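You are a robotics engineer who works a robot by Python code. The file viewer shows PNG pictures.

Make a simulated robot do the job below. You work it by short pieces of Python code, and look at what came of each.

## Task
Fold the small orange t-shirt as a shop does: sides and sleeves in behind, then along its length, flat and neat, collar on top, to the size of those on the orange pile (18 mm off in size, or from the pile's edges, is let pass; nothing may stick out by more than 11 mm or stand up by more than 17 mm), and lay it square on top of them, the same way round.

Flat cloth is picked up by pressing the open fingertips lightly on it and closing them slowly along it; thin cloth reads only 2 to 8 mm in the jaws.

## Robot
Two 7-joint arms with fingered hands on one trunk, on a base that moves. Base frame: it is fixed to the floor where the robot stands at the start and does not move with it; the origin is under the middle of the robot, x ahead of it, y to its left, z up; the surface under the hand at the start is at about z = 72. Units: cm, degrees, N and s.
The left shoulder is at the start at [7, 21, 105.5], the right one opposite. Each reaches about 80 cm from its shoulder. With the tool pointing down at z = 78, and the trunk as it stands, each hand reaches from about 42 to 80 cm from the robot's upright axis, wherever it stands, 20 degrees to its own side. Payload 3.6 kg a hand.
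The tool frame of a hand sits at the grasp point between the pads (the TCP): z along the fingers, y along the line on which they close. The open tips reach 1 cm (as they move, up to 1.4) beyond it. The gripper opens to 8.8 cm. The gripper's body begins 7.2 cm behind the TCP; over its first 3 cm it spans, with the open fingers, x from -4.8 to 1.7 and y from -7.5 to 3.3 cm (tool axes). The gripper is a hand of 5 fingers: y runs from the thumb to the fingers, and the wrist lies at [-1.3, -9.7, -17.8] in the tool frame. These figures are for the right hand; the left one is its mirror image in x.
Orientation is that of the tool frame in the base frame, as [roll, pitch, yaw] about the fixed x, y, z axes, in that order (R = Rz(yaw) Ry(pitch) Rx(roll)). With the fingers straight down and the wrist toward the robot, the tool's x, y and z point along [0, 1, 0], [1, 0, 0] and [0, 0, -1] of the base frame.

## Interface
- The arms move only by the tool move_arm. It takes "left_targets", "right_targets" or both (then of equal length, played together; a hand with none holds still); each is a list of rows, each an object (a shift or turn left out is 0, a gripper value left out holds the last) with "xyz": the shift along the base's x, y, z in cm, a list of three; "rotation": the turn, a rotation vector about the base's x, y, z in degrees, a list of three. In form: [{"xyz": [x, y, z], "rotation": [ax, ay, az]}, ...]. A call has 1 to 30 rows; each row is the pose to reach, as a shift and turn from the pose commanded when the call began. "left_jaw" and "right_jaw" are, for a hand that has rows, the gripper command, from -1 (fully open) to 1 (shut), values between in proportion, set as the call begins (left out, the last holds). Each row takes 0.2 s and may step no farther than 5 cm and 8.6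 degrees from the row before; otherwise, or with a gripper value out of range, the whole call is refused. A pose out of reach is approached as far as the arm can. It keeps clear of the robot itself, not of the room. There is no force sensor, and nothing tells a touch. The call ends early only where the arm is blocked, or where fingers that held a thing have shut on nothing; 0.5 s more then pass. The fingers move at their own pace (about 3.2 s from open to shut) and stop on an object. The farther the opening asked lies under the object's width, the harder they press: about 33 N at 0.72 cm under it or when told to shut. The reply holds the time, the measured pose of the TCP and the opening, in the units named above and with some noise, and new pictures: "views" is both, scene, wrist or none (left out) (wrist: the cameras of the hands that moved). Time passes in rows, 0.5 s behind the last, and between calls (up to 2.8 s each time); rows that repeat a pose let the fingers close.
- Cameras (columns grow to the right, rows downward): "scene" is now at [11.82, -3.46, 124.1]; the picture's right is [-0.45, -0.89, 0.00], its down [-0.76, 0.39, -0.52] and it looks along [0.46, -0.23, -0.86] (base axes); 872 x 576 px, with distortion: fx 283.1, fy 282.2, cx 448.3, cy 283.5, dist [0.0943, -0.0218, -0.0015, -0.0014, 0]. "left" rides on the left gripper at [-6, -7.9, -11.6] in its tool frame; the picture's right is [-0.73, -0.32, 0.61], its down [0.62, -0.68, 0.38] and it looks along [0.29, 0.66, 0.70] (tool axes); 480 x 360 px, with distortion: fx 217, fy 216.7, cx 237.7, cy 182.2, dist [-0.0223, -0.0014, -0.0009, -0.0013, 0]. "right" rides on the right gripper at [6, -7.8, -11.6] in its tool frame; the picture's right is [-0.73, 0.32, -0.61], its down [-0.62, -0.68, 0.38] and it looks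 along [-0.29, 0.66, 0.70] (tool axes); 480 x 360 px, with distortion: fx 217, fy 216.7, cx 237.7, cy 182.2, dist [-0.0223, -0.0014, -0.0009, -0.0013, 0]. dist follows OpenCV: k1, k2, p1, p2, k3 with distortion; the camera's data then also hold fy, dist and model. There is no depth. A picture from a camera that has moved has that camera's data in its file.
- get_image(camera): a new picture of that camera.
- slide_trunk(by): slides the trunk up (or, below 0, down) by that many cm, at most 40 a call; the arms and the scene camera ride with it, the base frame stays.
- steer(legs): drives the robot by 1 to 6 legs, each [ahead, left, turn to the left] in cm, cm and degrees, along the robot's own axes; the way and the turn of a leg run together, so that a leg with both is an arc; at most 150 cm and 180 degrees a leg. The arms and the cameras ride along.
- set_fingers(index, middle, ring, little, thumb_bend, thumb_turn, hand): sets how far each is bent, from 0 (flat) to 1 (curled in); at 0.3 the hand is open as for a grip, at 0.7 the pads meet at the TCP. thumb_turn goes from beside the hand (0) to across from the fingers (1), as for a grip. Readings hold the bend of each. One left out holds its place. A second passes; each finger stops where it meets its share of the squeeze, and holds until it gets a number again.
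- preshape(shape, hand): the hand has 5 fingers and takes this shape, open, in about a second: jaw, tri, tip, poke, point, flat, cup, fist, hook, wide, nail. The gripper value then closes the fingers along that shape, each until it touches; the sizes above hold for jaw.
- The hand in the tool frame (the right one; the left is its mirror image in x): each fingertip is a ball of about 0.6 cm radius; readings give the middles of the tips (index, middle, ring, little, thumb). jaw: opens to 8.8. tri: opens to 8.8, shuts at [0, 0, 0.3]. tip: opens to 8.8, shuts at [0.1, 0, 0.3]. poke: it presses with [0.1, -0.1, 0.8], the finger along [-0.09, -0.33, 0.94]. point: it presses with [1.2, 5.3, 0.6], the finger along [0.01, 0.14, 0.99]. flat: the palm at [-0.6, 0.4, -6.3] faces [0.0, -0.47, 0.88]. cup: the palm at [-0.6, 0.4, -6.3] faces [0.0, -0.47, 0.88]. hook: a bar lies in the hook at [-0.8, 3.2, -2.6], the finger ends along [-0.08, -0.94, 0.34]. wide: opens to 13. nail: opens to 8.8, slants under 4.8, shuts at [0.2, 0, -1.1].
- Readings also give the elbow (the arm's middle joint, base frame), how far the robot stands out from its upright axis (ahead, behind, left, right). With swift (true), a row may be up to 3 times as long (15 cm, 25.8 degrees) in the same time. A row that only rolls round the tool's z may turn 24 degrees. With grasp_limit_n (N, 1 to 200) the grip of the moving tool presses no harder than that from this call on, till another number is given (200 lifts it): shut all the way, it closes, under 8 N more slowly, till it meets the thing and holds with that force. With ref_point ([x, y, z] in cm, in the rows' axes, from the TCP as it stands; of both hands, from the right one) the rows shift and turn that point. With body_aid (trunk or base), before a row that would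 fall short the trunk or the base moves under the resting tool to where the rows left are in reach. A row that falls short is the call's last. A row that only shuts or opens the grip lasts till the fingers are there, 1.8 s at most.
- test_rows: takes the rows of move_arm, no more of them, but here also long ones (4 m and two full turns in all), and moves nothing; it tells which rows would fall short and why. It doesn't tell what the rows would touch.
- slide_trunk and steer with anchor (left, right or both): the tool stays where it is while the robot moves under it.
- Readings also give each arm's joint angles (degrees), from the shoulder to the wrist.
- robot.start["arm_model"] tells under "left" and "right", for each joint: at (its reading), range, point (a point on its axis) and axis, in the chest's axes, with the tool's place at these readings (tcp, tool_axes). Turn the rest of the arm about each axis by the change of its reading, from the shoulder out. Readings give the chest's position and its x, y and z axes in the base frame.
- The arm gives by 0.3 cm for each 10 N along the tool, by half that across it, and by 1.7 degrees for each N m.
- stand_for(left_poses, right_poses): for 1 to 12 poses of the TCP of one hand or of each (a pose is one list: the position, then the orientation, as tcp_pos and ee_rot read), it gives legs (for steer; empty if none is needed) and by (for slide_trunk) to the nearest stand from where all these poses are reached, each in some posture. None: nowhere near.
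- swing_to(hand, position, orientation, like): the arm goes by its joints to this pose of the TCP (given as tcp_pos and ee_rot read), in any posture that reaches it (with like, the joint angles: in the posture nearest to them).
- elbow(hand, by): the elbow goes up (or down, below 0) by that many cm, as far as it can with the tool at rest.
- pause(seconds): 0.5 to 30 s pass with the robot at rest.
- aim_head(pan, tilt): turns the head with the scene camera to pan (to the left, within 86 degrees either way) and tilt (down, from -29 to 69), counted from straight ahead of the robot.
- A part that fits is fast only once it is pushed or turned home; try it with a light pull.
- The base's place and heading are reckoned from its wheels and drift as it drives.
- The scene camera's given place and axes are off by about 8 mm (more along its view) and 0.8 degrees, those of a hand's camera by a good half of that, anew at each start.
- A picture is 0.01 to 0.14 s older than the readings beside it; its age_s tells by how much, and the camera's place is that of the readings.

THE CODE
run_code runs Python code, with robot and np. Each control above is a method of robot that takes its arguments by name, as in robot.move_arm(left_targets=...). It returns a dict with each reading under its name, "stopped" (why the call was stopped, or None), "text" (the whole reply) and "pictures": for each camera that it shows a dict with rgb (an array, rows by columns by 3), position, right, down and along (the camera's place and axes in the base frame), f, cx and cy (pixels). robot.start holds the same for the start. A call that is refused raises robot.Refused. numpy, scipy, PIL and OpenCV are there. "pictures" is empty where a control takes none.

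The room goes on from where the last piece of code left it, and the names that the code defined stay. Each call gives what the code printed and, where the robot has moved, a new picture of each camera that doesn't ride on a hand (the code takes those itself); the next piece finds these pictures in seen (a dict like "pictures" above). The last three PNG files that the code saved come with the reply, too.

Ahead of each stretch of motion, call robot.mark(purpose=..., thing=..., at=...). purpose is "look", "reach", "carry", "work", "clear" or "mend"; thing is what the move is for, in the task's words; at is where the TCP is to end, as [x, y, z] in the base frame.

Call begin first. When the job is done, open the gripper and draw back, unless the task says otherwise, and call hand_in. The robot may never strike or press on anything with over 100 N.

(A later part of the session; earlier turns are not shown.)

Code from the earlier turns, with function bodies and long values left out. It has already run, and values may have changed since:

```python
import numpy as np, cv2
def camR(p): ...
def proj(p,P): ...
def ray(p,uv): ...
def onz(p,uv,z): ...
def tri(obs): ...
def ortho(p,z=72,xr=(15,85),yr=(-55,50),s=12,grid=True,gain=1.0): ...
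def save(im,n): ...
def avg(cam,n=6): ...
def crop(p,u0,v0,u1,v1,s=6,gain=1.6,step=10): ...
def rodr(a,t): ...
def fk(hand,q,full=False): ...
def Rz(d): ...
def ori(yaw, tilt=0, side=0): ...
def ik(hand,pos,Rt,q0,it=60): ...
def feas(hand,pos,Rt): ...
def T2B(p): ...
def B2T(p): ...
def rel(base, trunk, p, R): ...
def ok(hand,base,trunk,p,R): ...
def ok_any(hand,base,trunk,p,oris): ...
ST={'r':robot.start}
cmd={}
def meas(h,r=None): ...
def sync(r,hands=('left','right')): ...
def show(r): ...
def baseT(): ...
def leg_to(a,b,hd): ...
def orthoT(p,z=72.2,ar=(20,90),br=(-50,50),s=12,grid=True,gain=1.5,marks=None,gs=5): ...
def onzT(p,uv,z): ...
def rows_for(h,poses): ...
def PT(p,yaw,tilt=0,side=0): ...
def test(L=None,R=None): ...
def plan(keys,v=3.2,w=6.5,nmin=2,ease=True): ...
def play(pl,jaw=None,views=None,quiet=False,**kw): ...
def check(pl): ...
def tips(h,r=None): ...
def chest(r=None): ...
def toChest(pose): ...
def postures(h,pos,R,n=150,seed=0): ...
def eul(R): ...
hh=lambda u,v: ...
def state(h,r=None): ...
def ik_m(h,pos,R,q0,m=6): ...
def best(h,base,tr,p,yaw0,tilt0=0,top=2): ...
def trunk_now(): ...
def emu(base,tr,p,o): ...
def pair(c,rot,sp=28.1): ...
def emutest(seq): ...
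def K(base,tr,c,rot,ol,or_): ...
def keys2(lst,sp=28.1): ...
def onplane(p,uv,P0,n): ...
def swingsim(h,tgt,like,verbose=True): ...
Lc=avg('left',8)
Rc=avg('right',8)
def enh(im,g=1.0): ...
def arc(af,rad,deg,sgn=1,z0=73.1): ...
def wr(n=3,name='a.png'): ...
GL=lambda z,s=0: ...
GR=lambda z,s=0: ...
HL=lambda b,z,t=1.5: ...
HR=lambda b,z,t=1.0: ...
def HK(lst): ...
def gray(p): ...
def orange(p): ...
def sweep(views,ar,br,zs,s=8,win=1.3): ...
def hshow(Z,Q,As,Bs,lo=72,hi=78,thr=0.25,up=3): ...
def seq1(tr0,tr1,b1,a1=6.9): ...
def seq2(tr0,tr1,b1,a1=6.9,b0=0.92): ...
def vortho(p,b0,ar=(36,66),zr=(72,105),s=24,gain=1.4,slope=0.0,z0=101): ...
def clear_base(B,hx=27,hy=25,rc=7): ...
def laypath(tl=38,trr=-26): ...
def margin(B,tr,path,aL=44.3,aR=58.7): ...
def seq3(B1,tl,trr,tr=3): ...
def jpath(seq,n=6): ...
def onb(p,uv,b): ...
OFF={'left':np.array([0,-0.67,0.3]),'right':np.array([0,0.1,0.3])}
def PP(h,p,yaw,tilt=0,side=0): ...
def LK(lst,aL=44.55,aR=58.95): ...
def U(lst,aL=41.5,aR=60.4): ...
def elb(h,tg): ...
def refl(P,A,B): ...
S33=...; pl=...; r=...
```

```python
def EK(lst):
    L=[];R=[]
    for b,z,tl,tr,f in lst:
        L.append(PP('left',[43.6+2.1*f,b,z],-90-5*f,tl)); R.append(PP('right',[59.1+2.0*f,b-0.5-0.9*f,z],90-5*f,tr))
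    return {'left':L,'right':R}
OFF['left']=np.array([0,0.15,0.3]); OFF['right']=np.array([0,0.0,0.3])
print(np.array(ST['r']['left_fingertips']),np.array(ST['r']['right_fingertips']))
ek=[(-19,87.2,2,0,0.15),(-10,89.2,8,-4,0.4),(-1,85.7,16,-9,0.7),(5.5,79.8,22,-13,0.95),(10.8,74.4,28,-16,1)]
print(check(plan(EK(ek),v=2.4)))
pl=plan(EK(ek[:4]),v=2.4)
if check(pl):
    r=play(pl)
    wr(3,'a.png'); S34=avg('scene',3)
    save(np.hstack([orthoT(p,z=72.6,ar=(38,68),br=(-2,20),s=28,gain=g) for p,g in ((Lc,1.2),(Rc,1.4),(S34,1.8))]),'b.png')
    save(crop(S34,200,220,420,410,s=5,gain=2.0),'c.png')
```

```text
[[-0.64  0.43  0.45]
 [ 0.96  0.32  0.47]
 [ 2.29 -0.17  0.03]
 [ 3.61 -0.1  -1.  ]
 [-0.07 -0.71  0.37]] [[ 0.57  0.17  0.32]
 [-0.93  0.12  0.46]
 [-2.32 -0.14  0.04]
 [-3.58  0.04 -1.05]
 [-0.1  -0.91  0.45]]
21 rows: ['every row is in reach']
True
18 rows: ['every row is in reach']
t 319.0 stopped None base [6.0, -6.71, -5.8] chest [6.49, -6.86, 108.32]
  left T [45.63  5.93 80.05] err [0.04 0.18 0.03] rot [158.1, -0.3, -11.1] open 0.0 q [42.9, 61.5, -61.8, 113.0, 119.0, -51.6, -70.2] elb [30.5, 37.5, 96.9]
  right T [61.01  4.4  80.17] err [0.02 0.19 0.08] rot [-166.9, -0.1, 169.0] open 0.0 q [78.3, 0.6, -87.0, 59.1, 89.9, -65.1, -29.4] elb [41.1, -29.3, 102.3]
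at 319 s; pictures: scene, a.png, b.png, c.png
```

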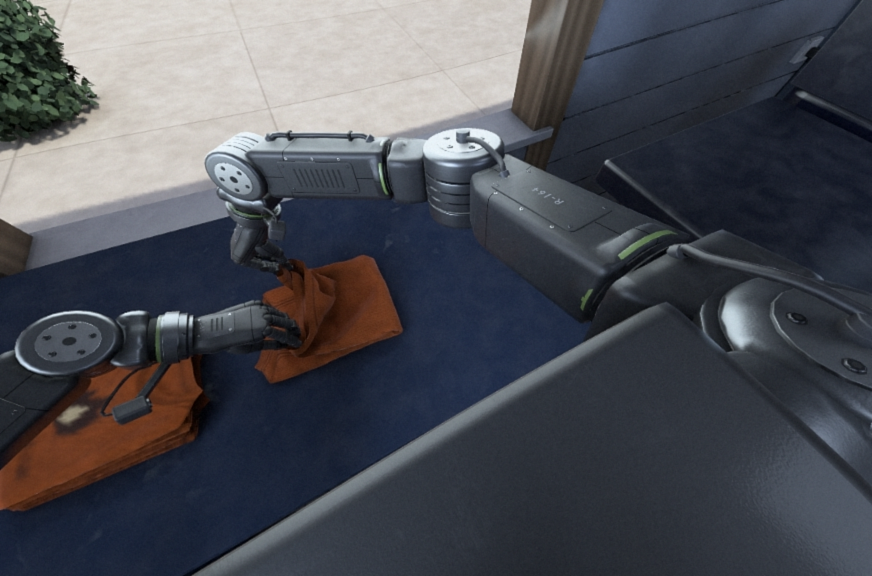

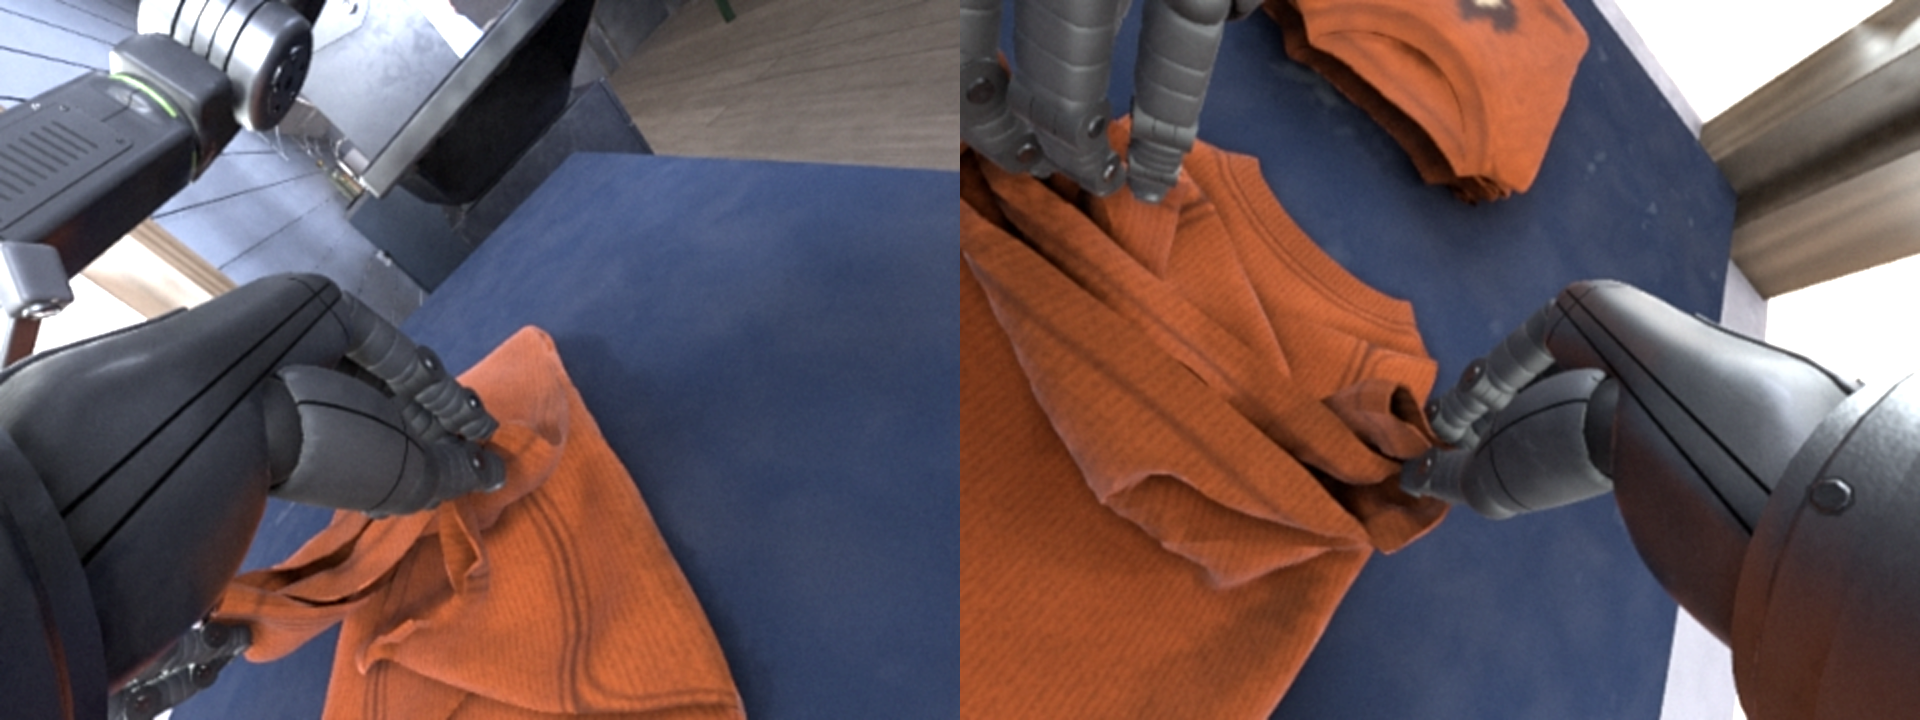

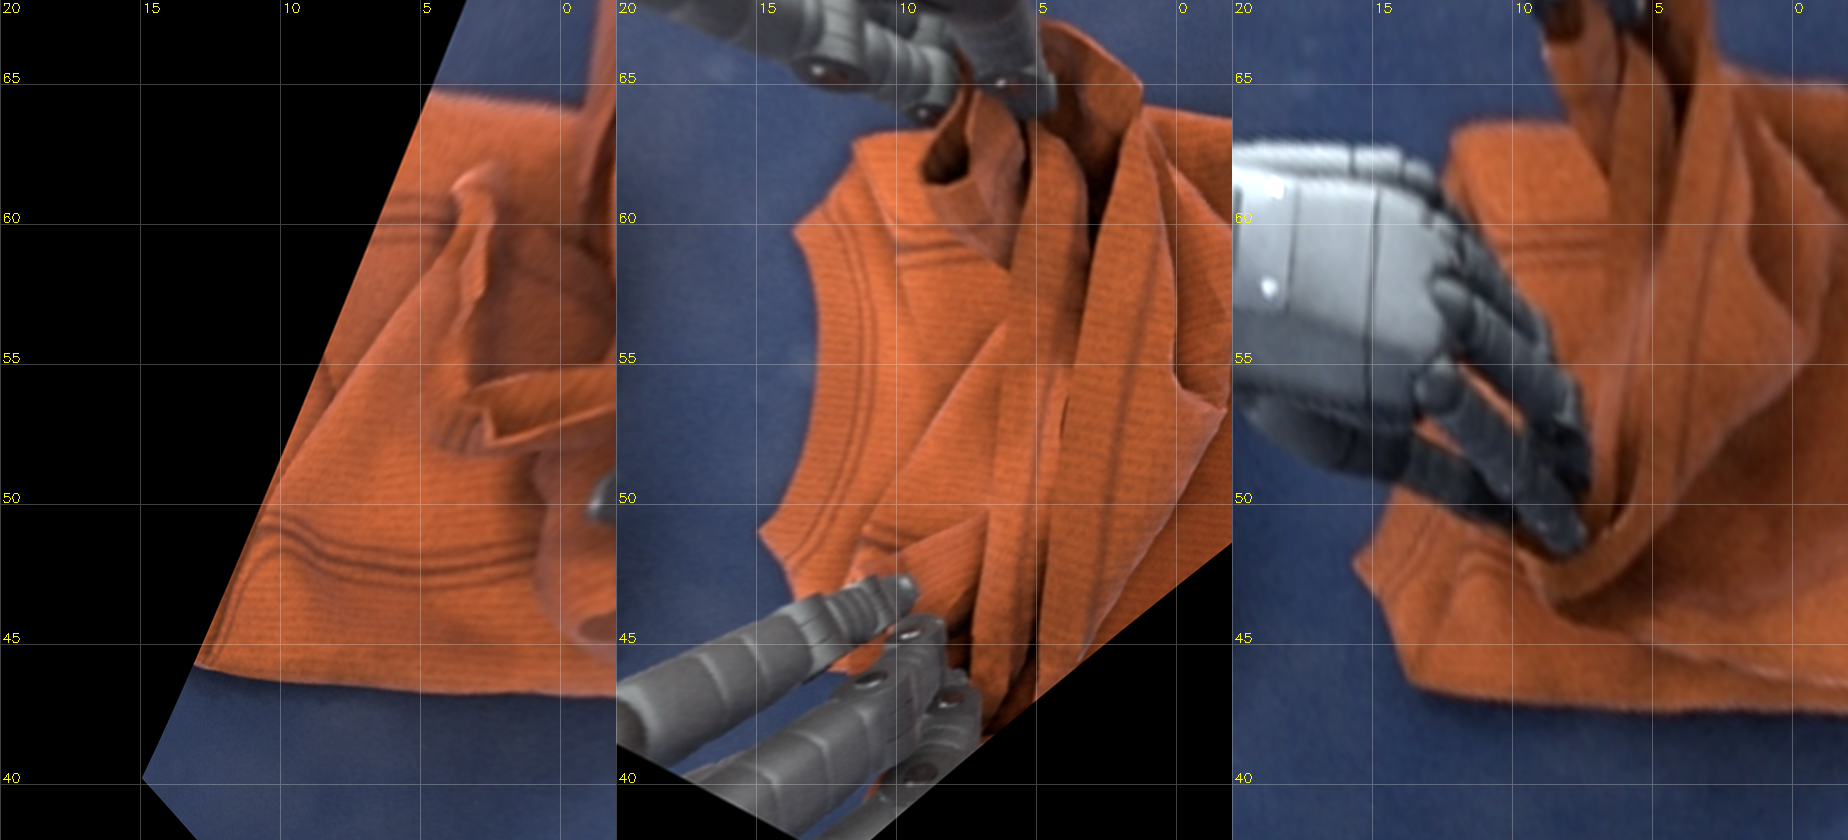

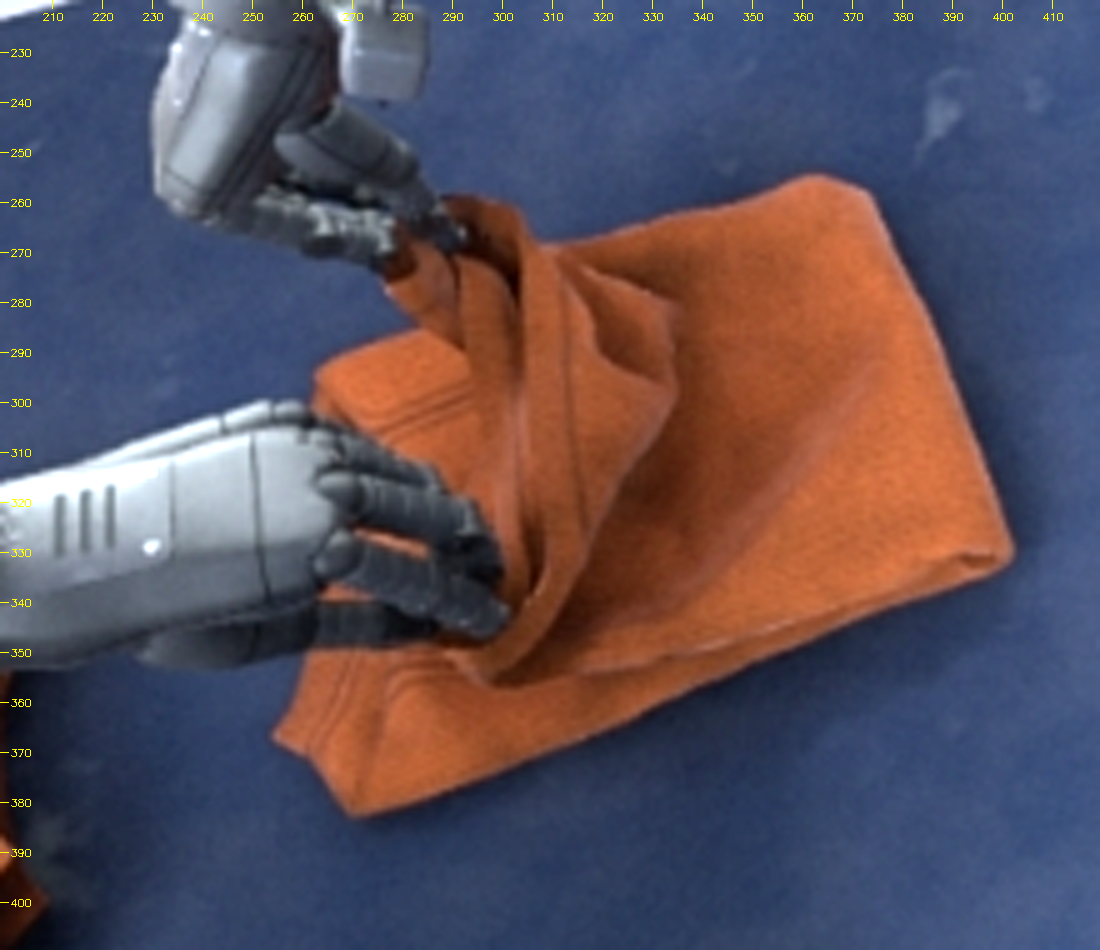

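```python
pl=plan({'left':[PP('left',[44.5,8.6,77.0],-95,22),PP('left',[45.2,11.2,74.6],-95,26)],'right':[PP('right',[62.2,7.1,77.0],85,-13),PP('right',[61.6,9.7,74.6],85,-15)]},v=1.3)
if check(pl):
    r=play(pl)
    wr(3,'a.png'); S35=avg('scene',3)
    save(np.hstack([orthoT(p,z=73.6,ar=(38,68),br=(-14,20),s=26,gain=g) for p,g in ((Rc,1.4),(S35,1.8))]),'b.png')
    save(crop(S35,200,220,420,410,s=5,gain=2.0),'c.png')
```

```text
9 rows: ['every row is in reach']
t 322.1 stopped None base [6.0, -6.71, -5.8] chest [6.48, -6.82, 108.32]
  left T [45.24 11.49 74.81] err [0.02 0.03 0.01] rot [154.2, 0.1, -11.4] open 0.0 q [32.6, 63.8, -57.9, 102.0, 130.3, -56.8, -91.5] elb [27.9, 38.5, 95.9]
  right T [61.61  9.8  74.93] err [0.   0.02 0.04] rot [-165.1, 0.2, 168.9] open 0.0 q [73.4, -18.6, -86.6, 28.4, 89.3, -62.9, -41.9] elb [39.1, -19.0, 100.4]
at 322 s; pictures: scene, a.png, b.png, c.png
```

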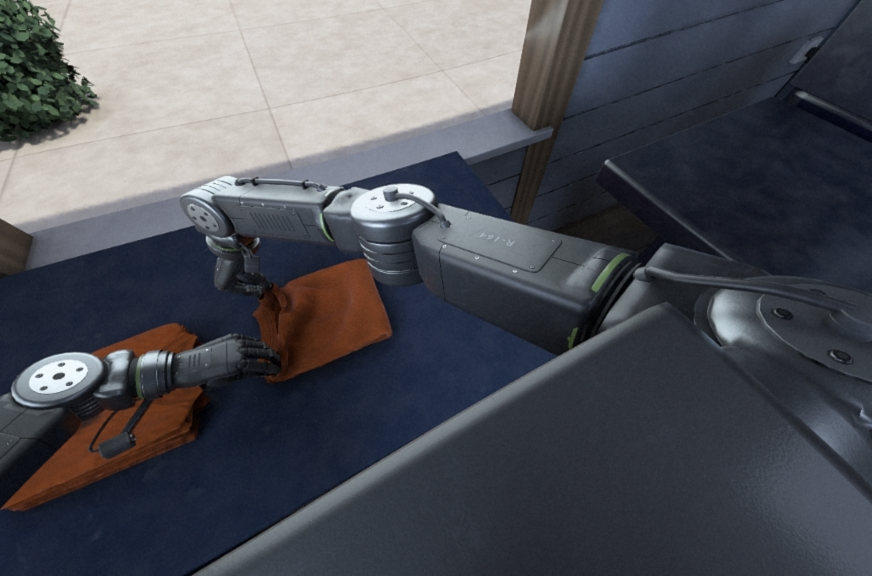

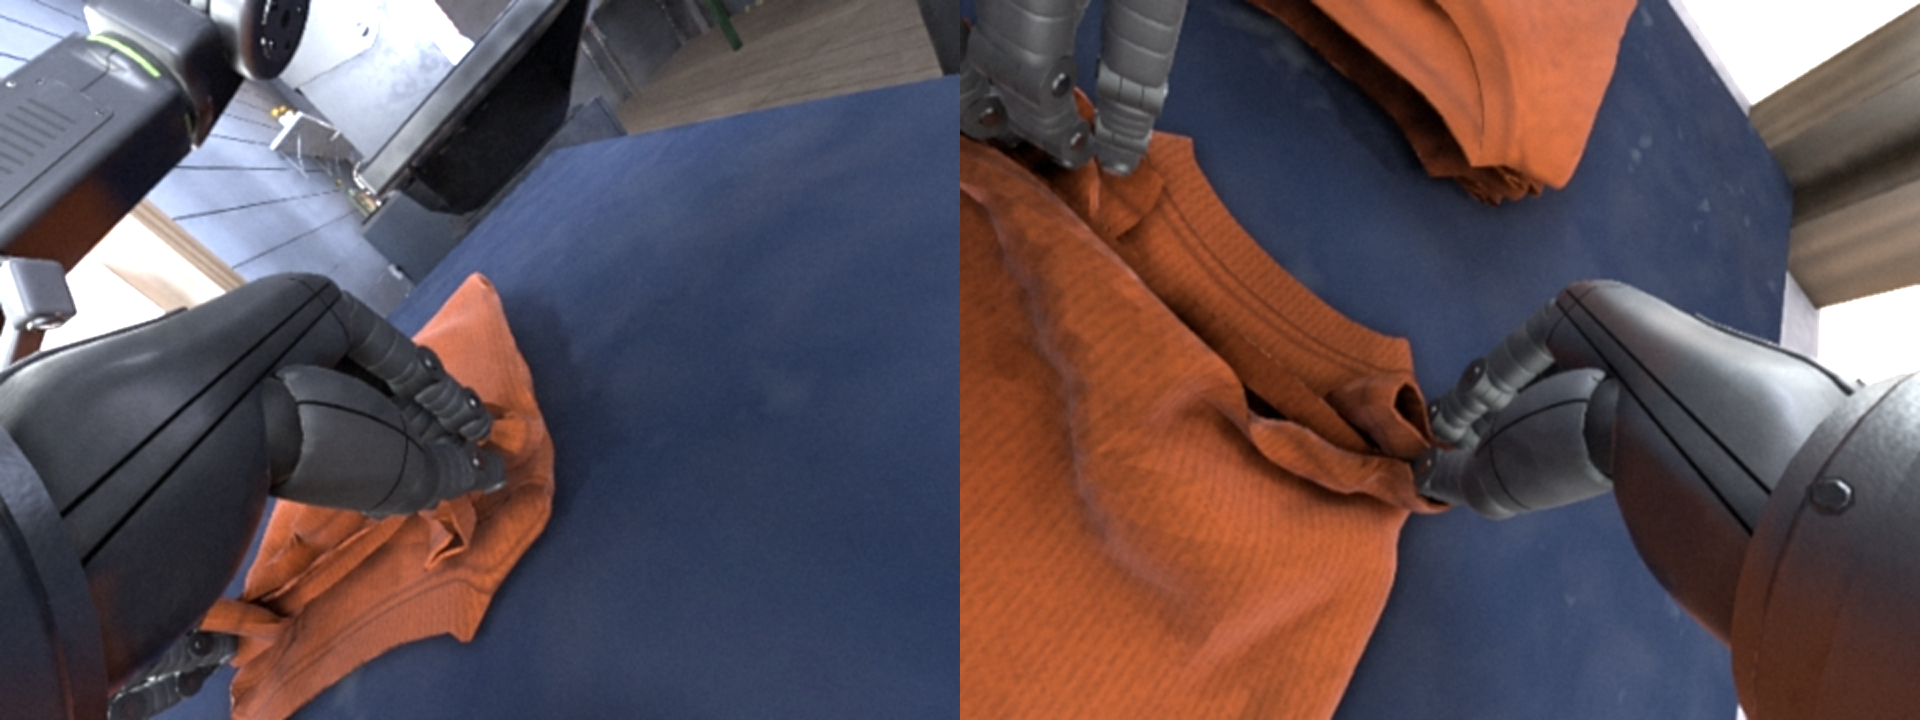

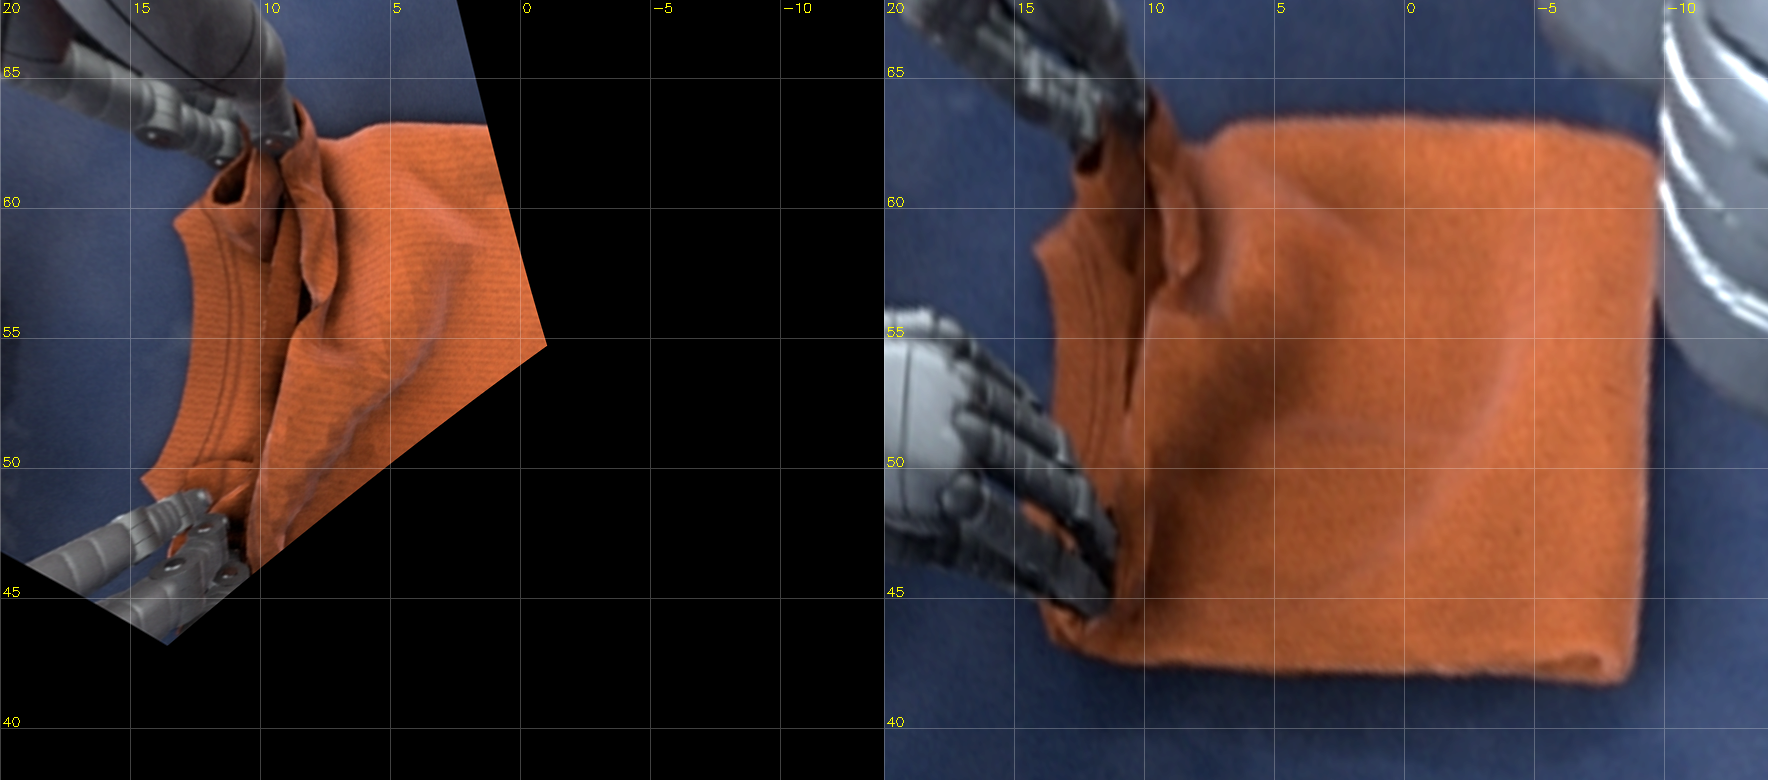

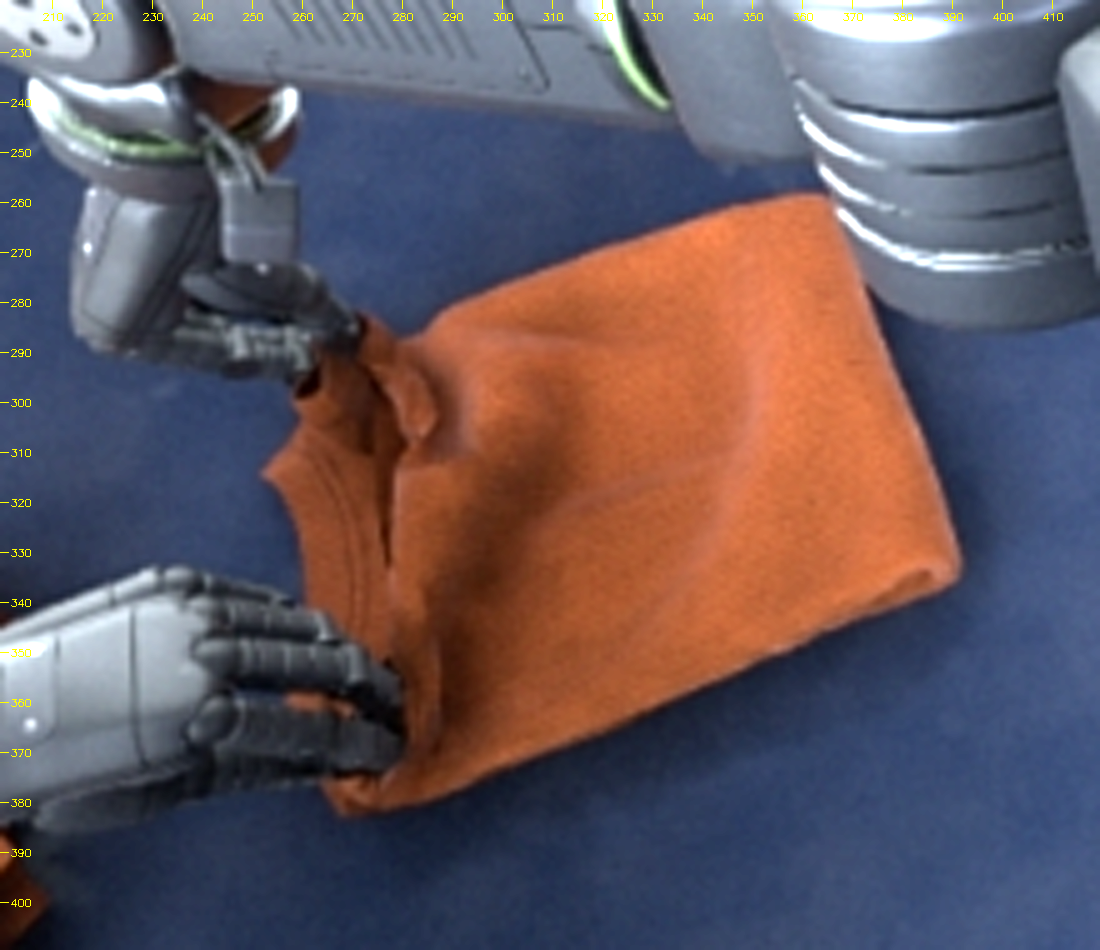

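```python
robot.mark(purpose='clear',thing='hem of the t-shirt',at=T2B([45.6,16,79]).round(1).tolist())
for tr,bR in ((-4,14.0),(0,14.0),(4,13.8),(8,13.5)):
    pl=plan({'left':[PT([45.6,13.8,75.1],-95,14),PT([45.8,16.0,75.2],-95,6),PT([45.8,17,80.5],-95,4)],'right':[PT([61.2,12.0,75.1],85,(tr-15)/2),PT([61.0,bR,75.2],85,tr),PT([60.5,bR+0.5,80.5],85,tr+2)]},v=1.6,w=5)
    if check(pl): break
else: pl=None
if pl:
    r=play({h:[cmd[h]]*2 for h in cmd},jaw=0.68,quiet=True)
    r=play(pl)
    wr(4,'a.png'); S36=avg('scene',3)
    save(np.hstack([orthoT(p,z=73.6,ar=(38,68),br=(-14,20),s=26,gain=g) for p,g in ((Lc,1.2),(S36,1.8))]),'b.png')
    save(crop(S36,200,220,420,410,s=5,gain=2.0),'c.png')
```

```text
10 rows: ['every row is in reach']
t 326.0 stopped None base [6.0, -6.71, -5.8] chest [6.48, -6.79, 108.27]
  left T [45.81 17.02 80.52] err [0.01 0.02 0.02] rot [175.7, -0.1, -11.3] open 1.44 q [48.5, 72.6, -61.8, 113.3, 112.5, -63.6, -67.9] elb [27.9, 40.5, 101.6]
  right T [60.43 14.52 80.57] err [-0.07  0.03  0.07] rot [-178.0, -0.1, 168.9] open 1.48 q [75.9, -12.9, -83.8, 43.7, 93.0, -56.4, -35.0] elb [40.2, -22.0, 101.5]
at 326 s; pictures: scene, a.png, b.png, c.png
```

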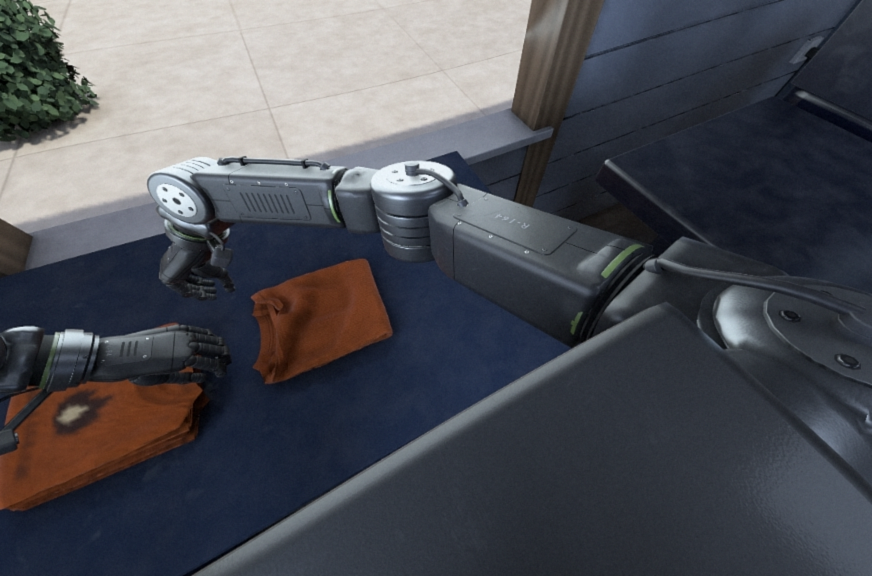

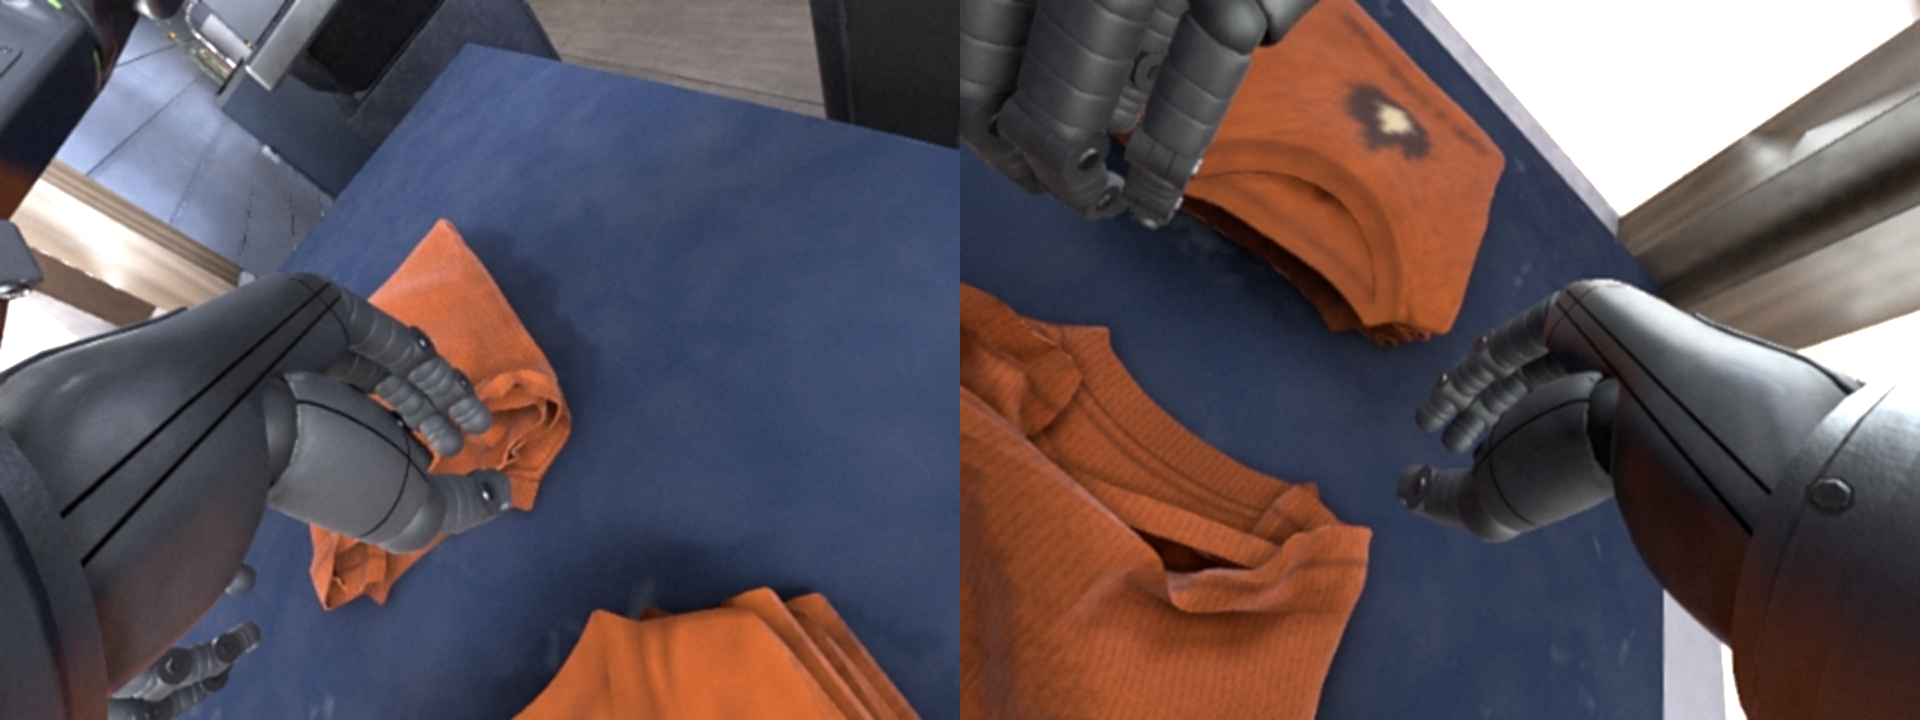

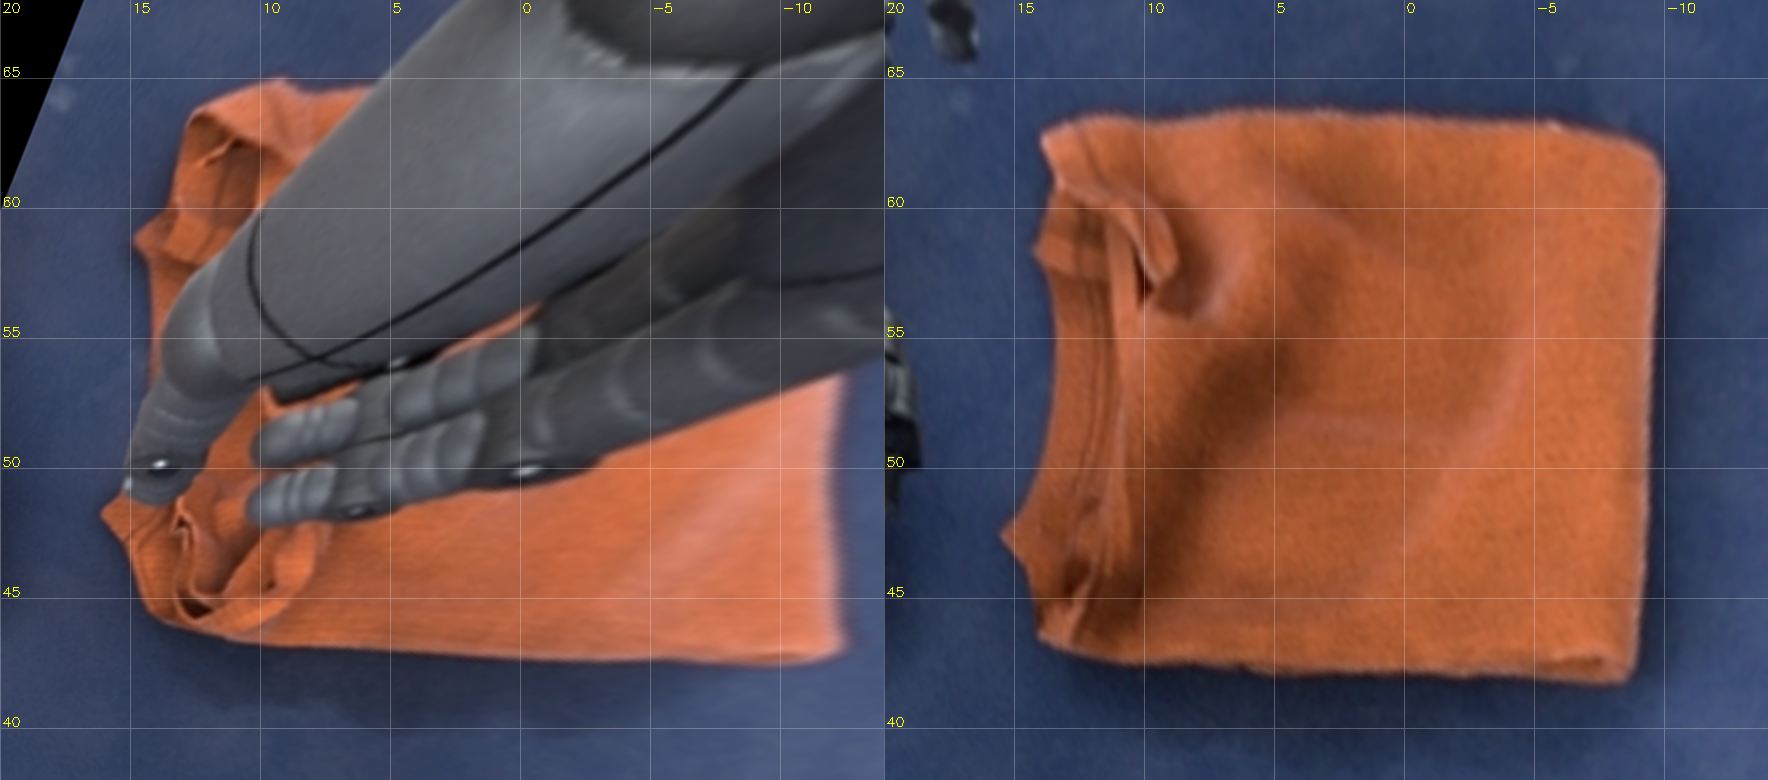

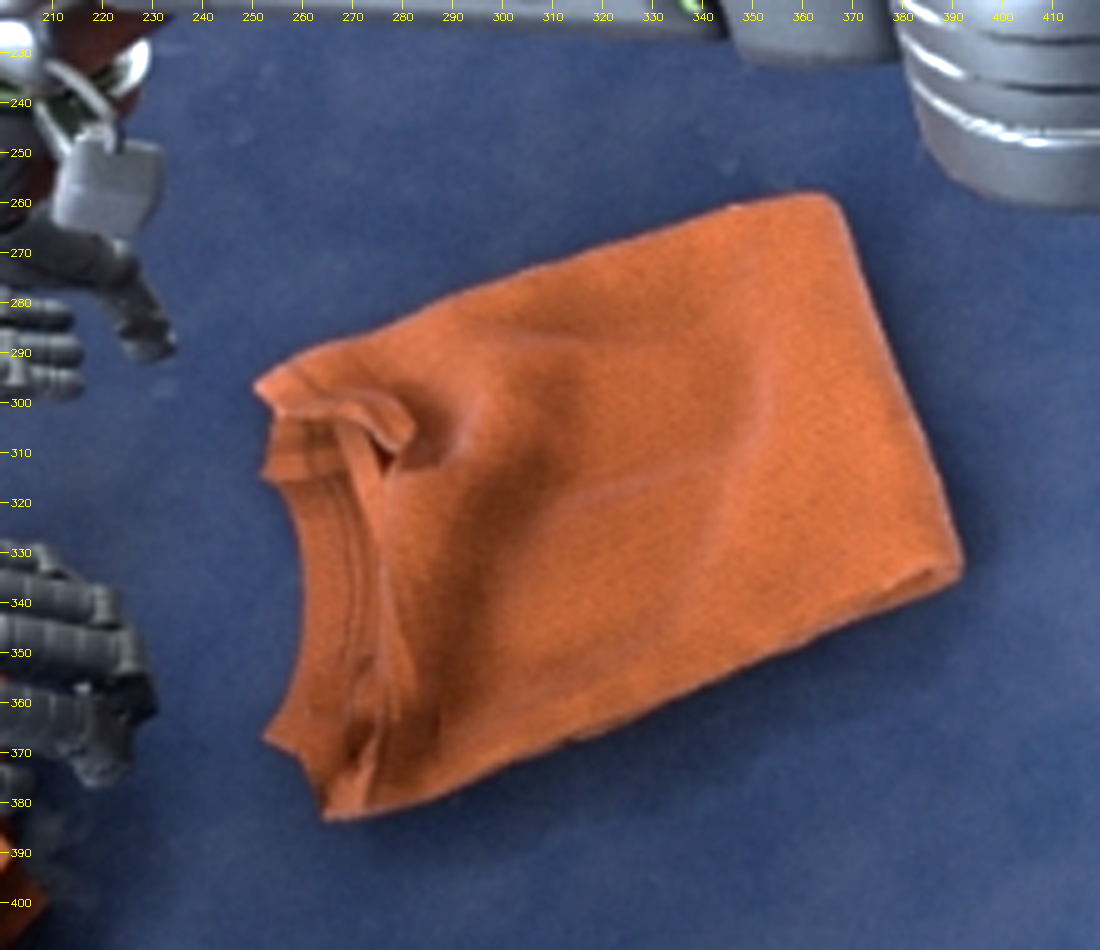

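```python
L36,R36=Lc,Rc
def seqF(B):
    s=[]
    def add(b,z,tl,tr,aL=45.7,aR=61): s.append((B,3,[aL,b,z],(-95,tl,0),[aR,b-1.4,z],(85,tr,0)))
    def add2(b,z,tl,tr): s.append((B,3,[44.4,b,z],(-90,tl,0),[59.6,b,z],(90,tr,0)))
    add(16,80,4,-2); add(11,74.5,5,-5); add(3,83,5,-3); add(10,74.5,25,-20); add(12.5,73.2,10,-10)
    add2(13,84,0,0); add2(20,100,0,0); add2(35,103,0,0); add2(50,101,0,0); add2(49,96,0,0); add2(42,91,-5,8); add2(34,84,-15,18); add2(26,77.5,-25,28); add2(21,78,-15,20); add2(20,84,-10,15)
    return s
for B in [(7,25,0),(7,24,5),(7,23,10),(7,25,8)]:
    print(B,'clear %.1f'%(clear_base(np.array(B,float))+2.3)); emutest(seqF(B))
jpath(seqF((7,24,8)))
```

```text
(7, 25, 0) clear 6.8
['right hand would fall short: row 9 (row 9: joint 2 at its end (1 is at the shoulder); short by 0.9 cm and 0.0 degrees; another posture of the arm reaches the last pose; with body_aid the robot looks for a place from which the rows are in reach)']
(7, 24, 5) clear 6.1
['every row is in reach']
(7, 23, 10) clear 5.8
['every row is in reach']
(7, 25, 8) clear 4.3
['every row is in reach']
left
   (7, 24, 8) [45.7, 16, 80] 4 [ 60.  13. -77.  99.  78. -61. -25.] 0.01 elbow [37. 54. 94.]
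   (7, 24, 8) [45.7, 11, 74.5] 5 [ 55.   4. -81.  87.  74. -55. -29.] 0.03 elbow [36. 49. 91.]
   (7, 24, 8) [45.7, 3, 83] 5 [ 64. -10. -78.  80.  75. -61. -21.] 0.0 elbow [39. 41. 96.]
   (7, 24, 8) [45.7, 10, 74.5] 25 [ 44.   8. -73.  86.  88. -45. -52.] 0.01 elbow [32. 51. 87.]
   (7, 24, 8) [45.7, 12.5, 73.2] 10 [ 51.   9. -79.  88.  77. -52. -36.] 0.04 elbow [35. 51. 90.]
   (7, 24, 8) [44.4, 13, 84] 0 [ 65.   7. -77. 101.  72. -67. -10.] 0.0 elbow [39. 50. 96.]
   (7, 24, 8) [44.4, 20, 100] 0 [ 82.  15. -64. 109.  94. -78.  -6.] 0.0 elbow [ 40.  56. 106.]
   (7, 24, 8) [44.4, 35, 103] 0 [ 89.  43. -65. 115. 115. -78. -23.] 0.0 elbow [ 32.  68. 109.]
   (7, 24, 8) [44.4, 50, 101] 0 [107.  66. -92. 110. 131. -78. -53.] 0.03 elbow [ 21.  75. 113.]
   (7, 24, 8) [44.4, 49, 96] 0 [102.  67. -95. 114. 127. -71. -55.] 0.01 elbow [ 21.  75. 111.]
   (7, 24, 8) [44.4, 42, 91] -5 [ 100.   56. -100.  120.  115.  -61.  -41.] 0.05 elbow [ 27.  72. 111.]
   (7, 24, 8) [44.4, 34, 84] -15 [  97.   35. -108.  118.   97.  -55.  -20.] 0.0 elbow [ 35.  65. 111.]
   (7, 24, 8) [44.4, 26, 77.5] -25 [  92.   12. -113.  105.   88.  -56.   -5.] 0.0 elbow [ 41.  54. 109.]
   (7, 24, 8) [44.4, 21, 78] -15 [  89.   11. -109.  103.   87.  -50.   -5.] 0.01 elbow [ 41.  53. 107.]
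   (7, 24, 8) [44.4, 20, 84] -10 [  93.   14. -103.  107.   92.  -51.   -6.] 0.01 elbow [ 40.  55. 110.]
right
   (7, 24, 8) [61, 14.6, 80] -2 [ 70.  50. -80.  91. 101. -57. -45.] 0.01 elbow [ 40. -14. 102.]
   (7, 24, 8) [61, 9.6, 74.5] -5 [ 65.  53. -82.  86. 101. -56. -53.] 0.02 elbow [ 39. -16. 100.]
   (7, 24, 8) [61, 1.6, 83] -3 [ 70.  65. -76.  89. 111. -67. -61.] 0.05 elbow [ 35. -20. 104.]
   (7, 24, 8) [61, 8.6, 74.5] -20 [ 71.  48. -87.  87.  89. -65. -41.] 0.0 elbow [ 41. -13. 101.]
   (7, 24, 8) [61, 11.1, 73.2] -10 [ 66.  48. -84.  86.  95. -57. -47.] 0.02 elbow [ 40. -14. 100.]
   (7, 24, 8) [59.6, 13, 84] 0 [ 71.  54. -76.  95. 106. -63. -50.] 0.04 elbow [ 39. -16. 103.]
   (7, 24, 8) [59.6, 20, 100] 0 [ 89.  44. -72.  92. 110. -76. -33.] 0.0 elbow [ 43. -11. 109.]
   (7, 24, 8) [59.6, 35, 103] 0 [ 95.  19. -75.  77. 106. -73. -24.] 0.0 elbow [ 47.   1. 112.]
   (7, 24, 8) [59.6, 50, 101] 0 [ 97. -11. -77.  42. 104. -70. -30.] 0.02 elbow [ 44.  17. 113.]
   (7, 24, 8) [59.6, 49, 96] 0 [ 91.  -7. -80.  50. 101. -65. -29.] 0.01 elbow [ 46.  15. 110.]
   (7, 24, 8) [59.6, 42, 91] 8 [ 82.  13. -79.  74.  99. -55. -27.] 0.04 elbow [ 47.   4. 105.]
   (7, 24, 8) [59.6, 34, 84] 18 [ 67.  30. -75.  85. 104. -46. -43.] 0.0 elbow [44. -5. 98.]
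   (7, 24, 8) [59.6, 26, 77.5] 28 [ 49.  39. -63.  83. 120. -46. -72.] 0.0 elbow [ 39. -10.  93.]
   (7, 24, 8) [59.6, 21, 78] 20 [ 53.  45. -66.  87. 116. -50. -66.] 0.01 elbow [ 39. -13.  95.]
   (7, 24, 8) [59.6, 20, 84] 15 [ 62.  49. -68.  93. 112. -54. -54.] 0.02 elbow [ 40. -14.  99.]
at 326 s; pictures: scene
```

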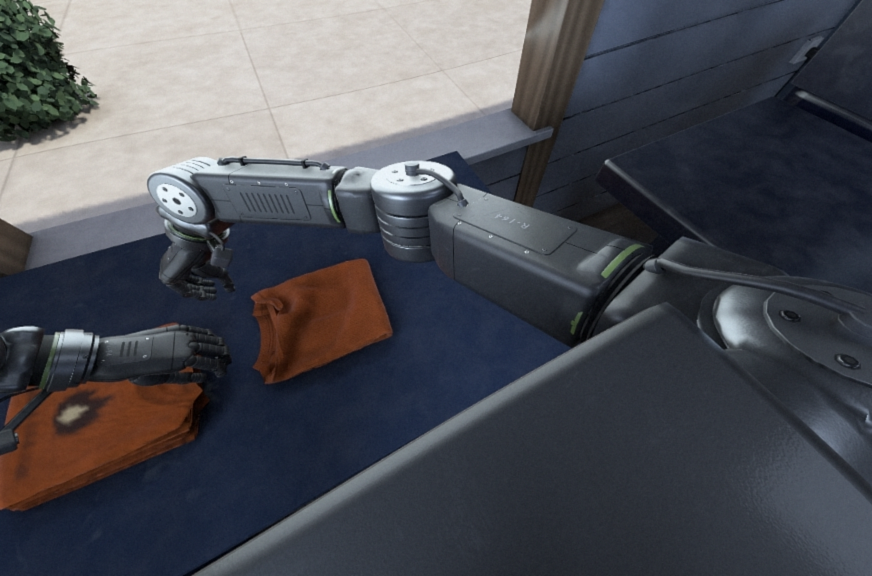

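```python
robot.mark(purpose='reach',thing='hem corners of the t-shirt',at=T2B([45.7,11,75]).round(1).tolist())
r=robot.steer(legs=[leg_to(7,24,8)],anchor='both'); ST['r']=r; sync(r); show(r); print(r['stopped'],baseT())
wr(5,'a.png'); S37=avg('scene',6); L37,R37=Lc,Rc
save(crop(S37,370,220,550,380,s=6,gain=2.0),'b.png')
save(np.hstack([crop(Lc,140,170,300,320,s=6,gain=1.1),crop(Rc,0,150,220,330,s=5,gain=1.6)]),'c.png')
```

```text
t 332.7 stopped None base [10.72, 24.28, 1.4] chest [10.64, 24.0, 108.3]
  left T [46.02 18.17 80.5 ] err [0. 0. 0.] rot [175.9, 0.1, -11.5] open 1.44 q [59.5, 15.6, -75.7, 103.0, 78.2, -62.7, -24.5] elb [43.2, 51.5, 93.5]
  right T [60.67 15.61 80.63] err [0. 0. 0.] rot [-178.3, 0.1, 168.5] open 1.48 q [70.5, 51.8, -80.1, 95.7, 99.8, -57.2, -41.3] elb [38.5, -18.6, 101.7]
None [ 7.99 25.31  7.7 ]
at 333 s; pictures: scene, a.png, b.png
```

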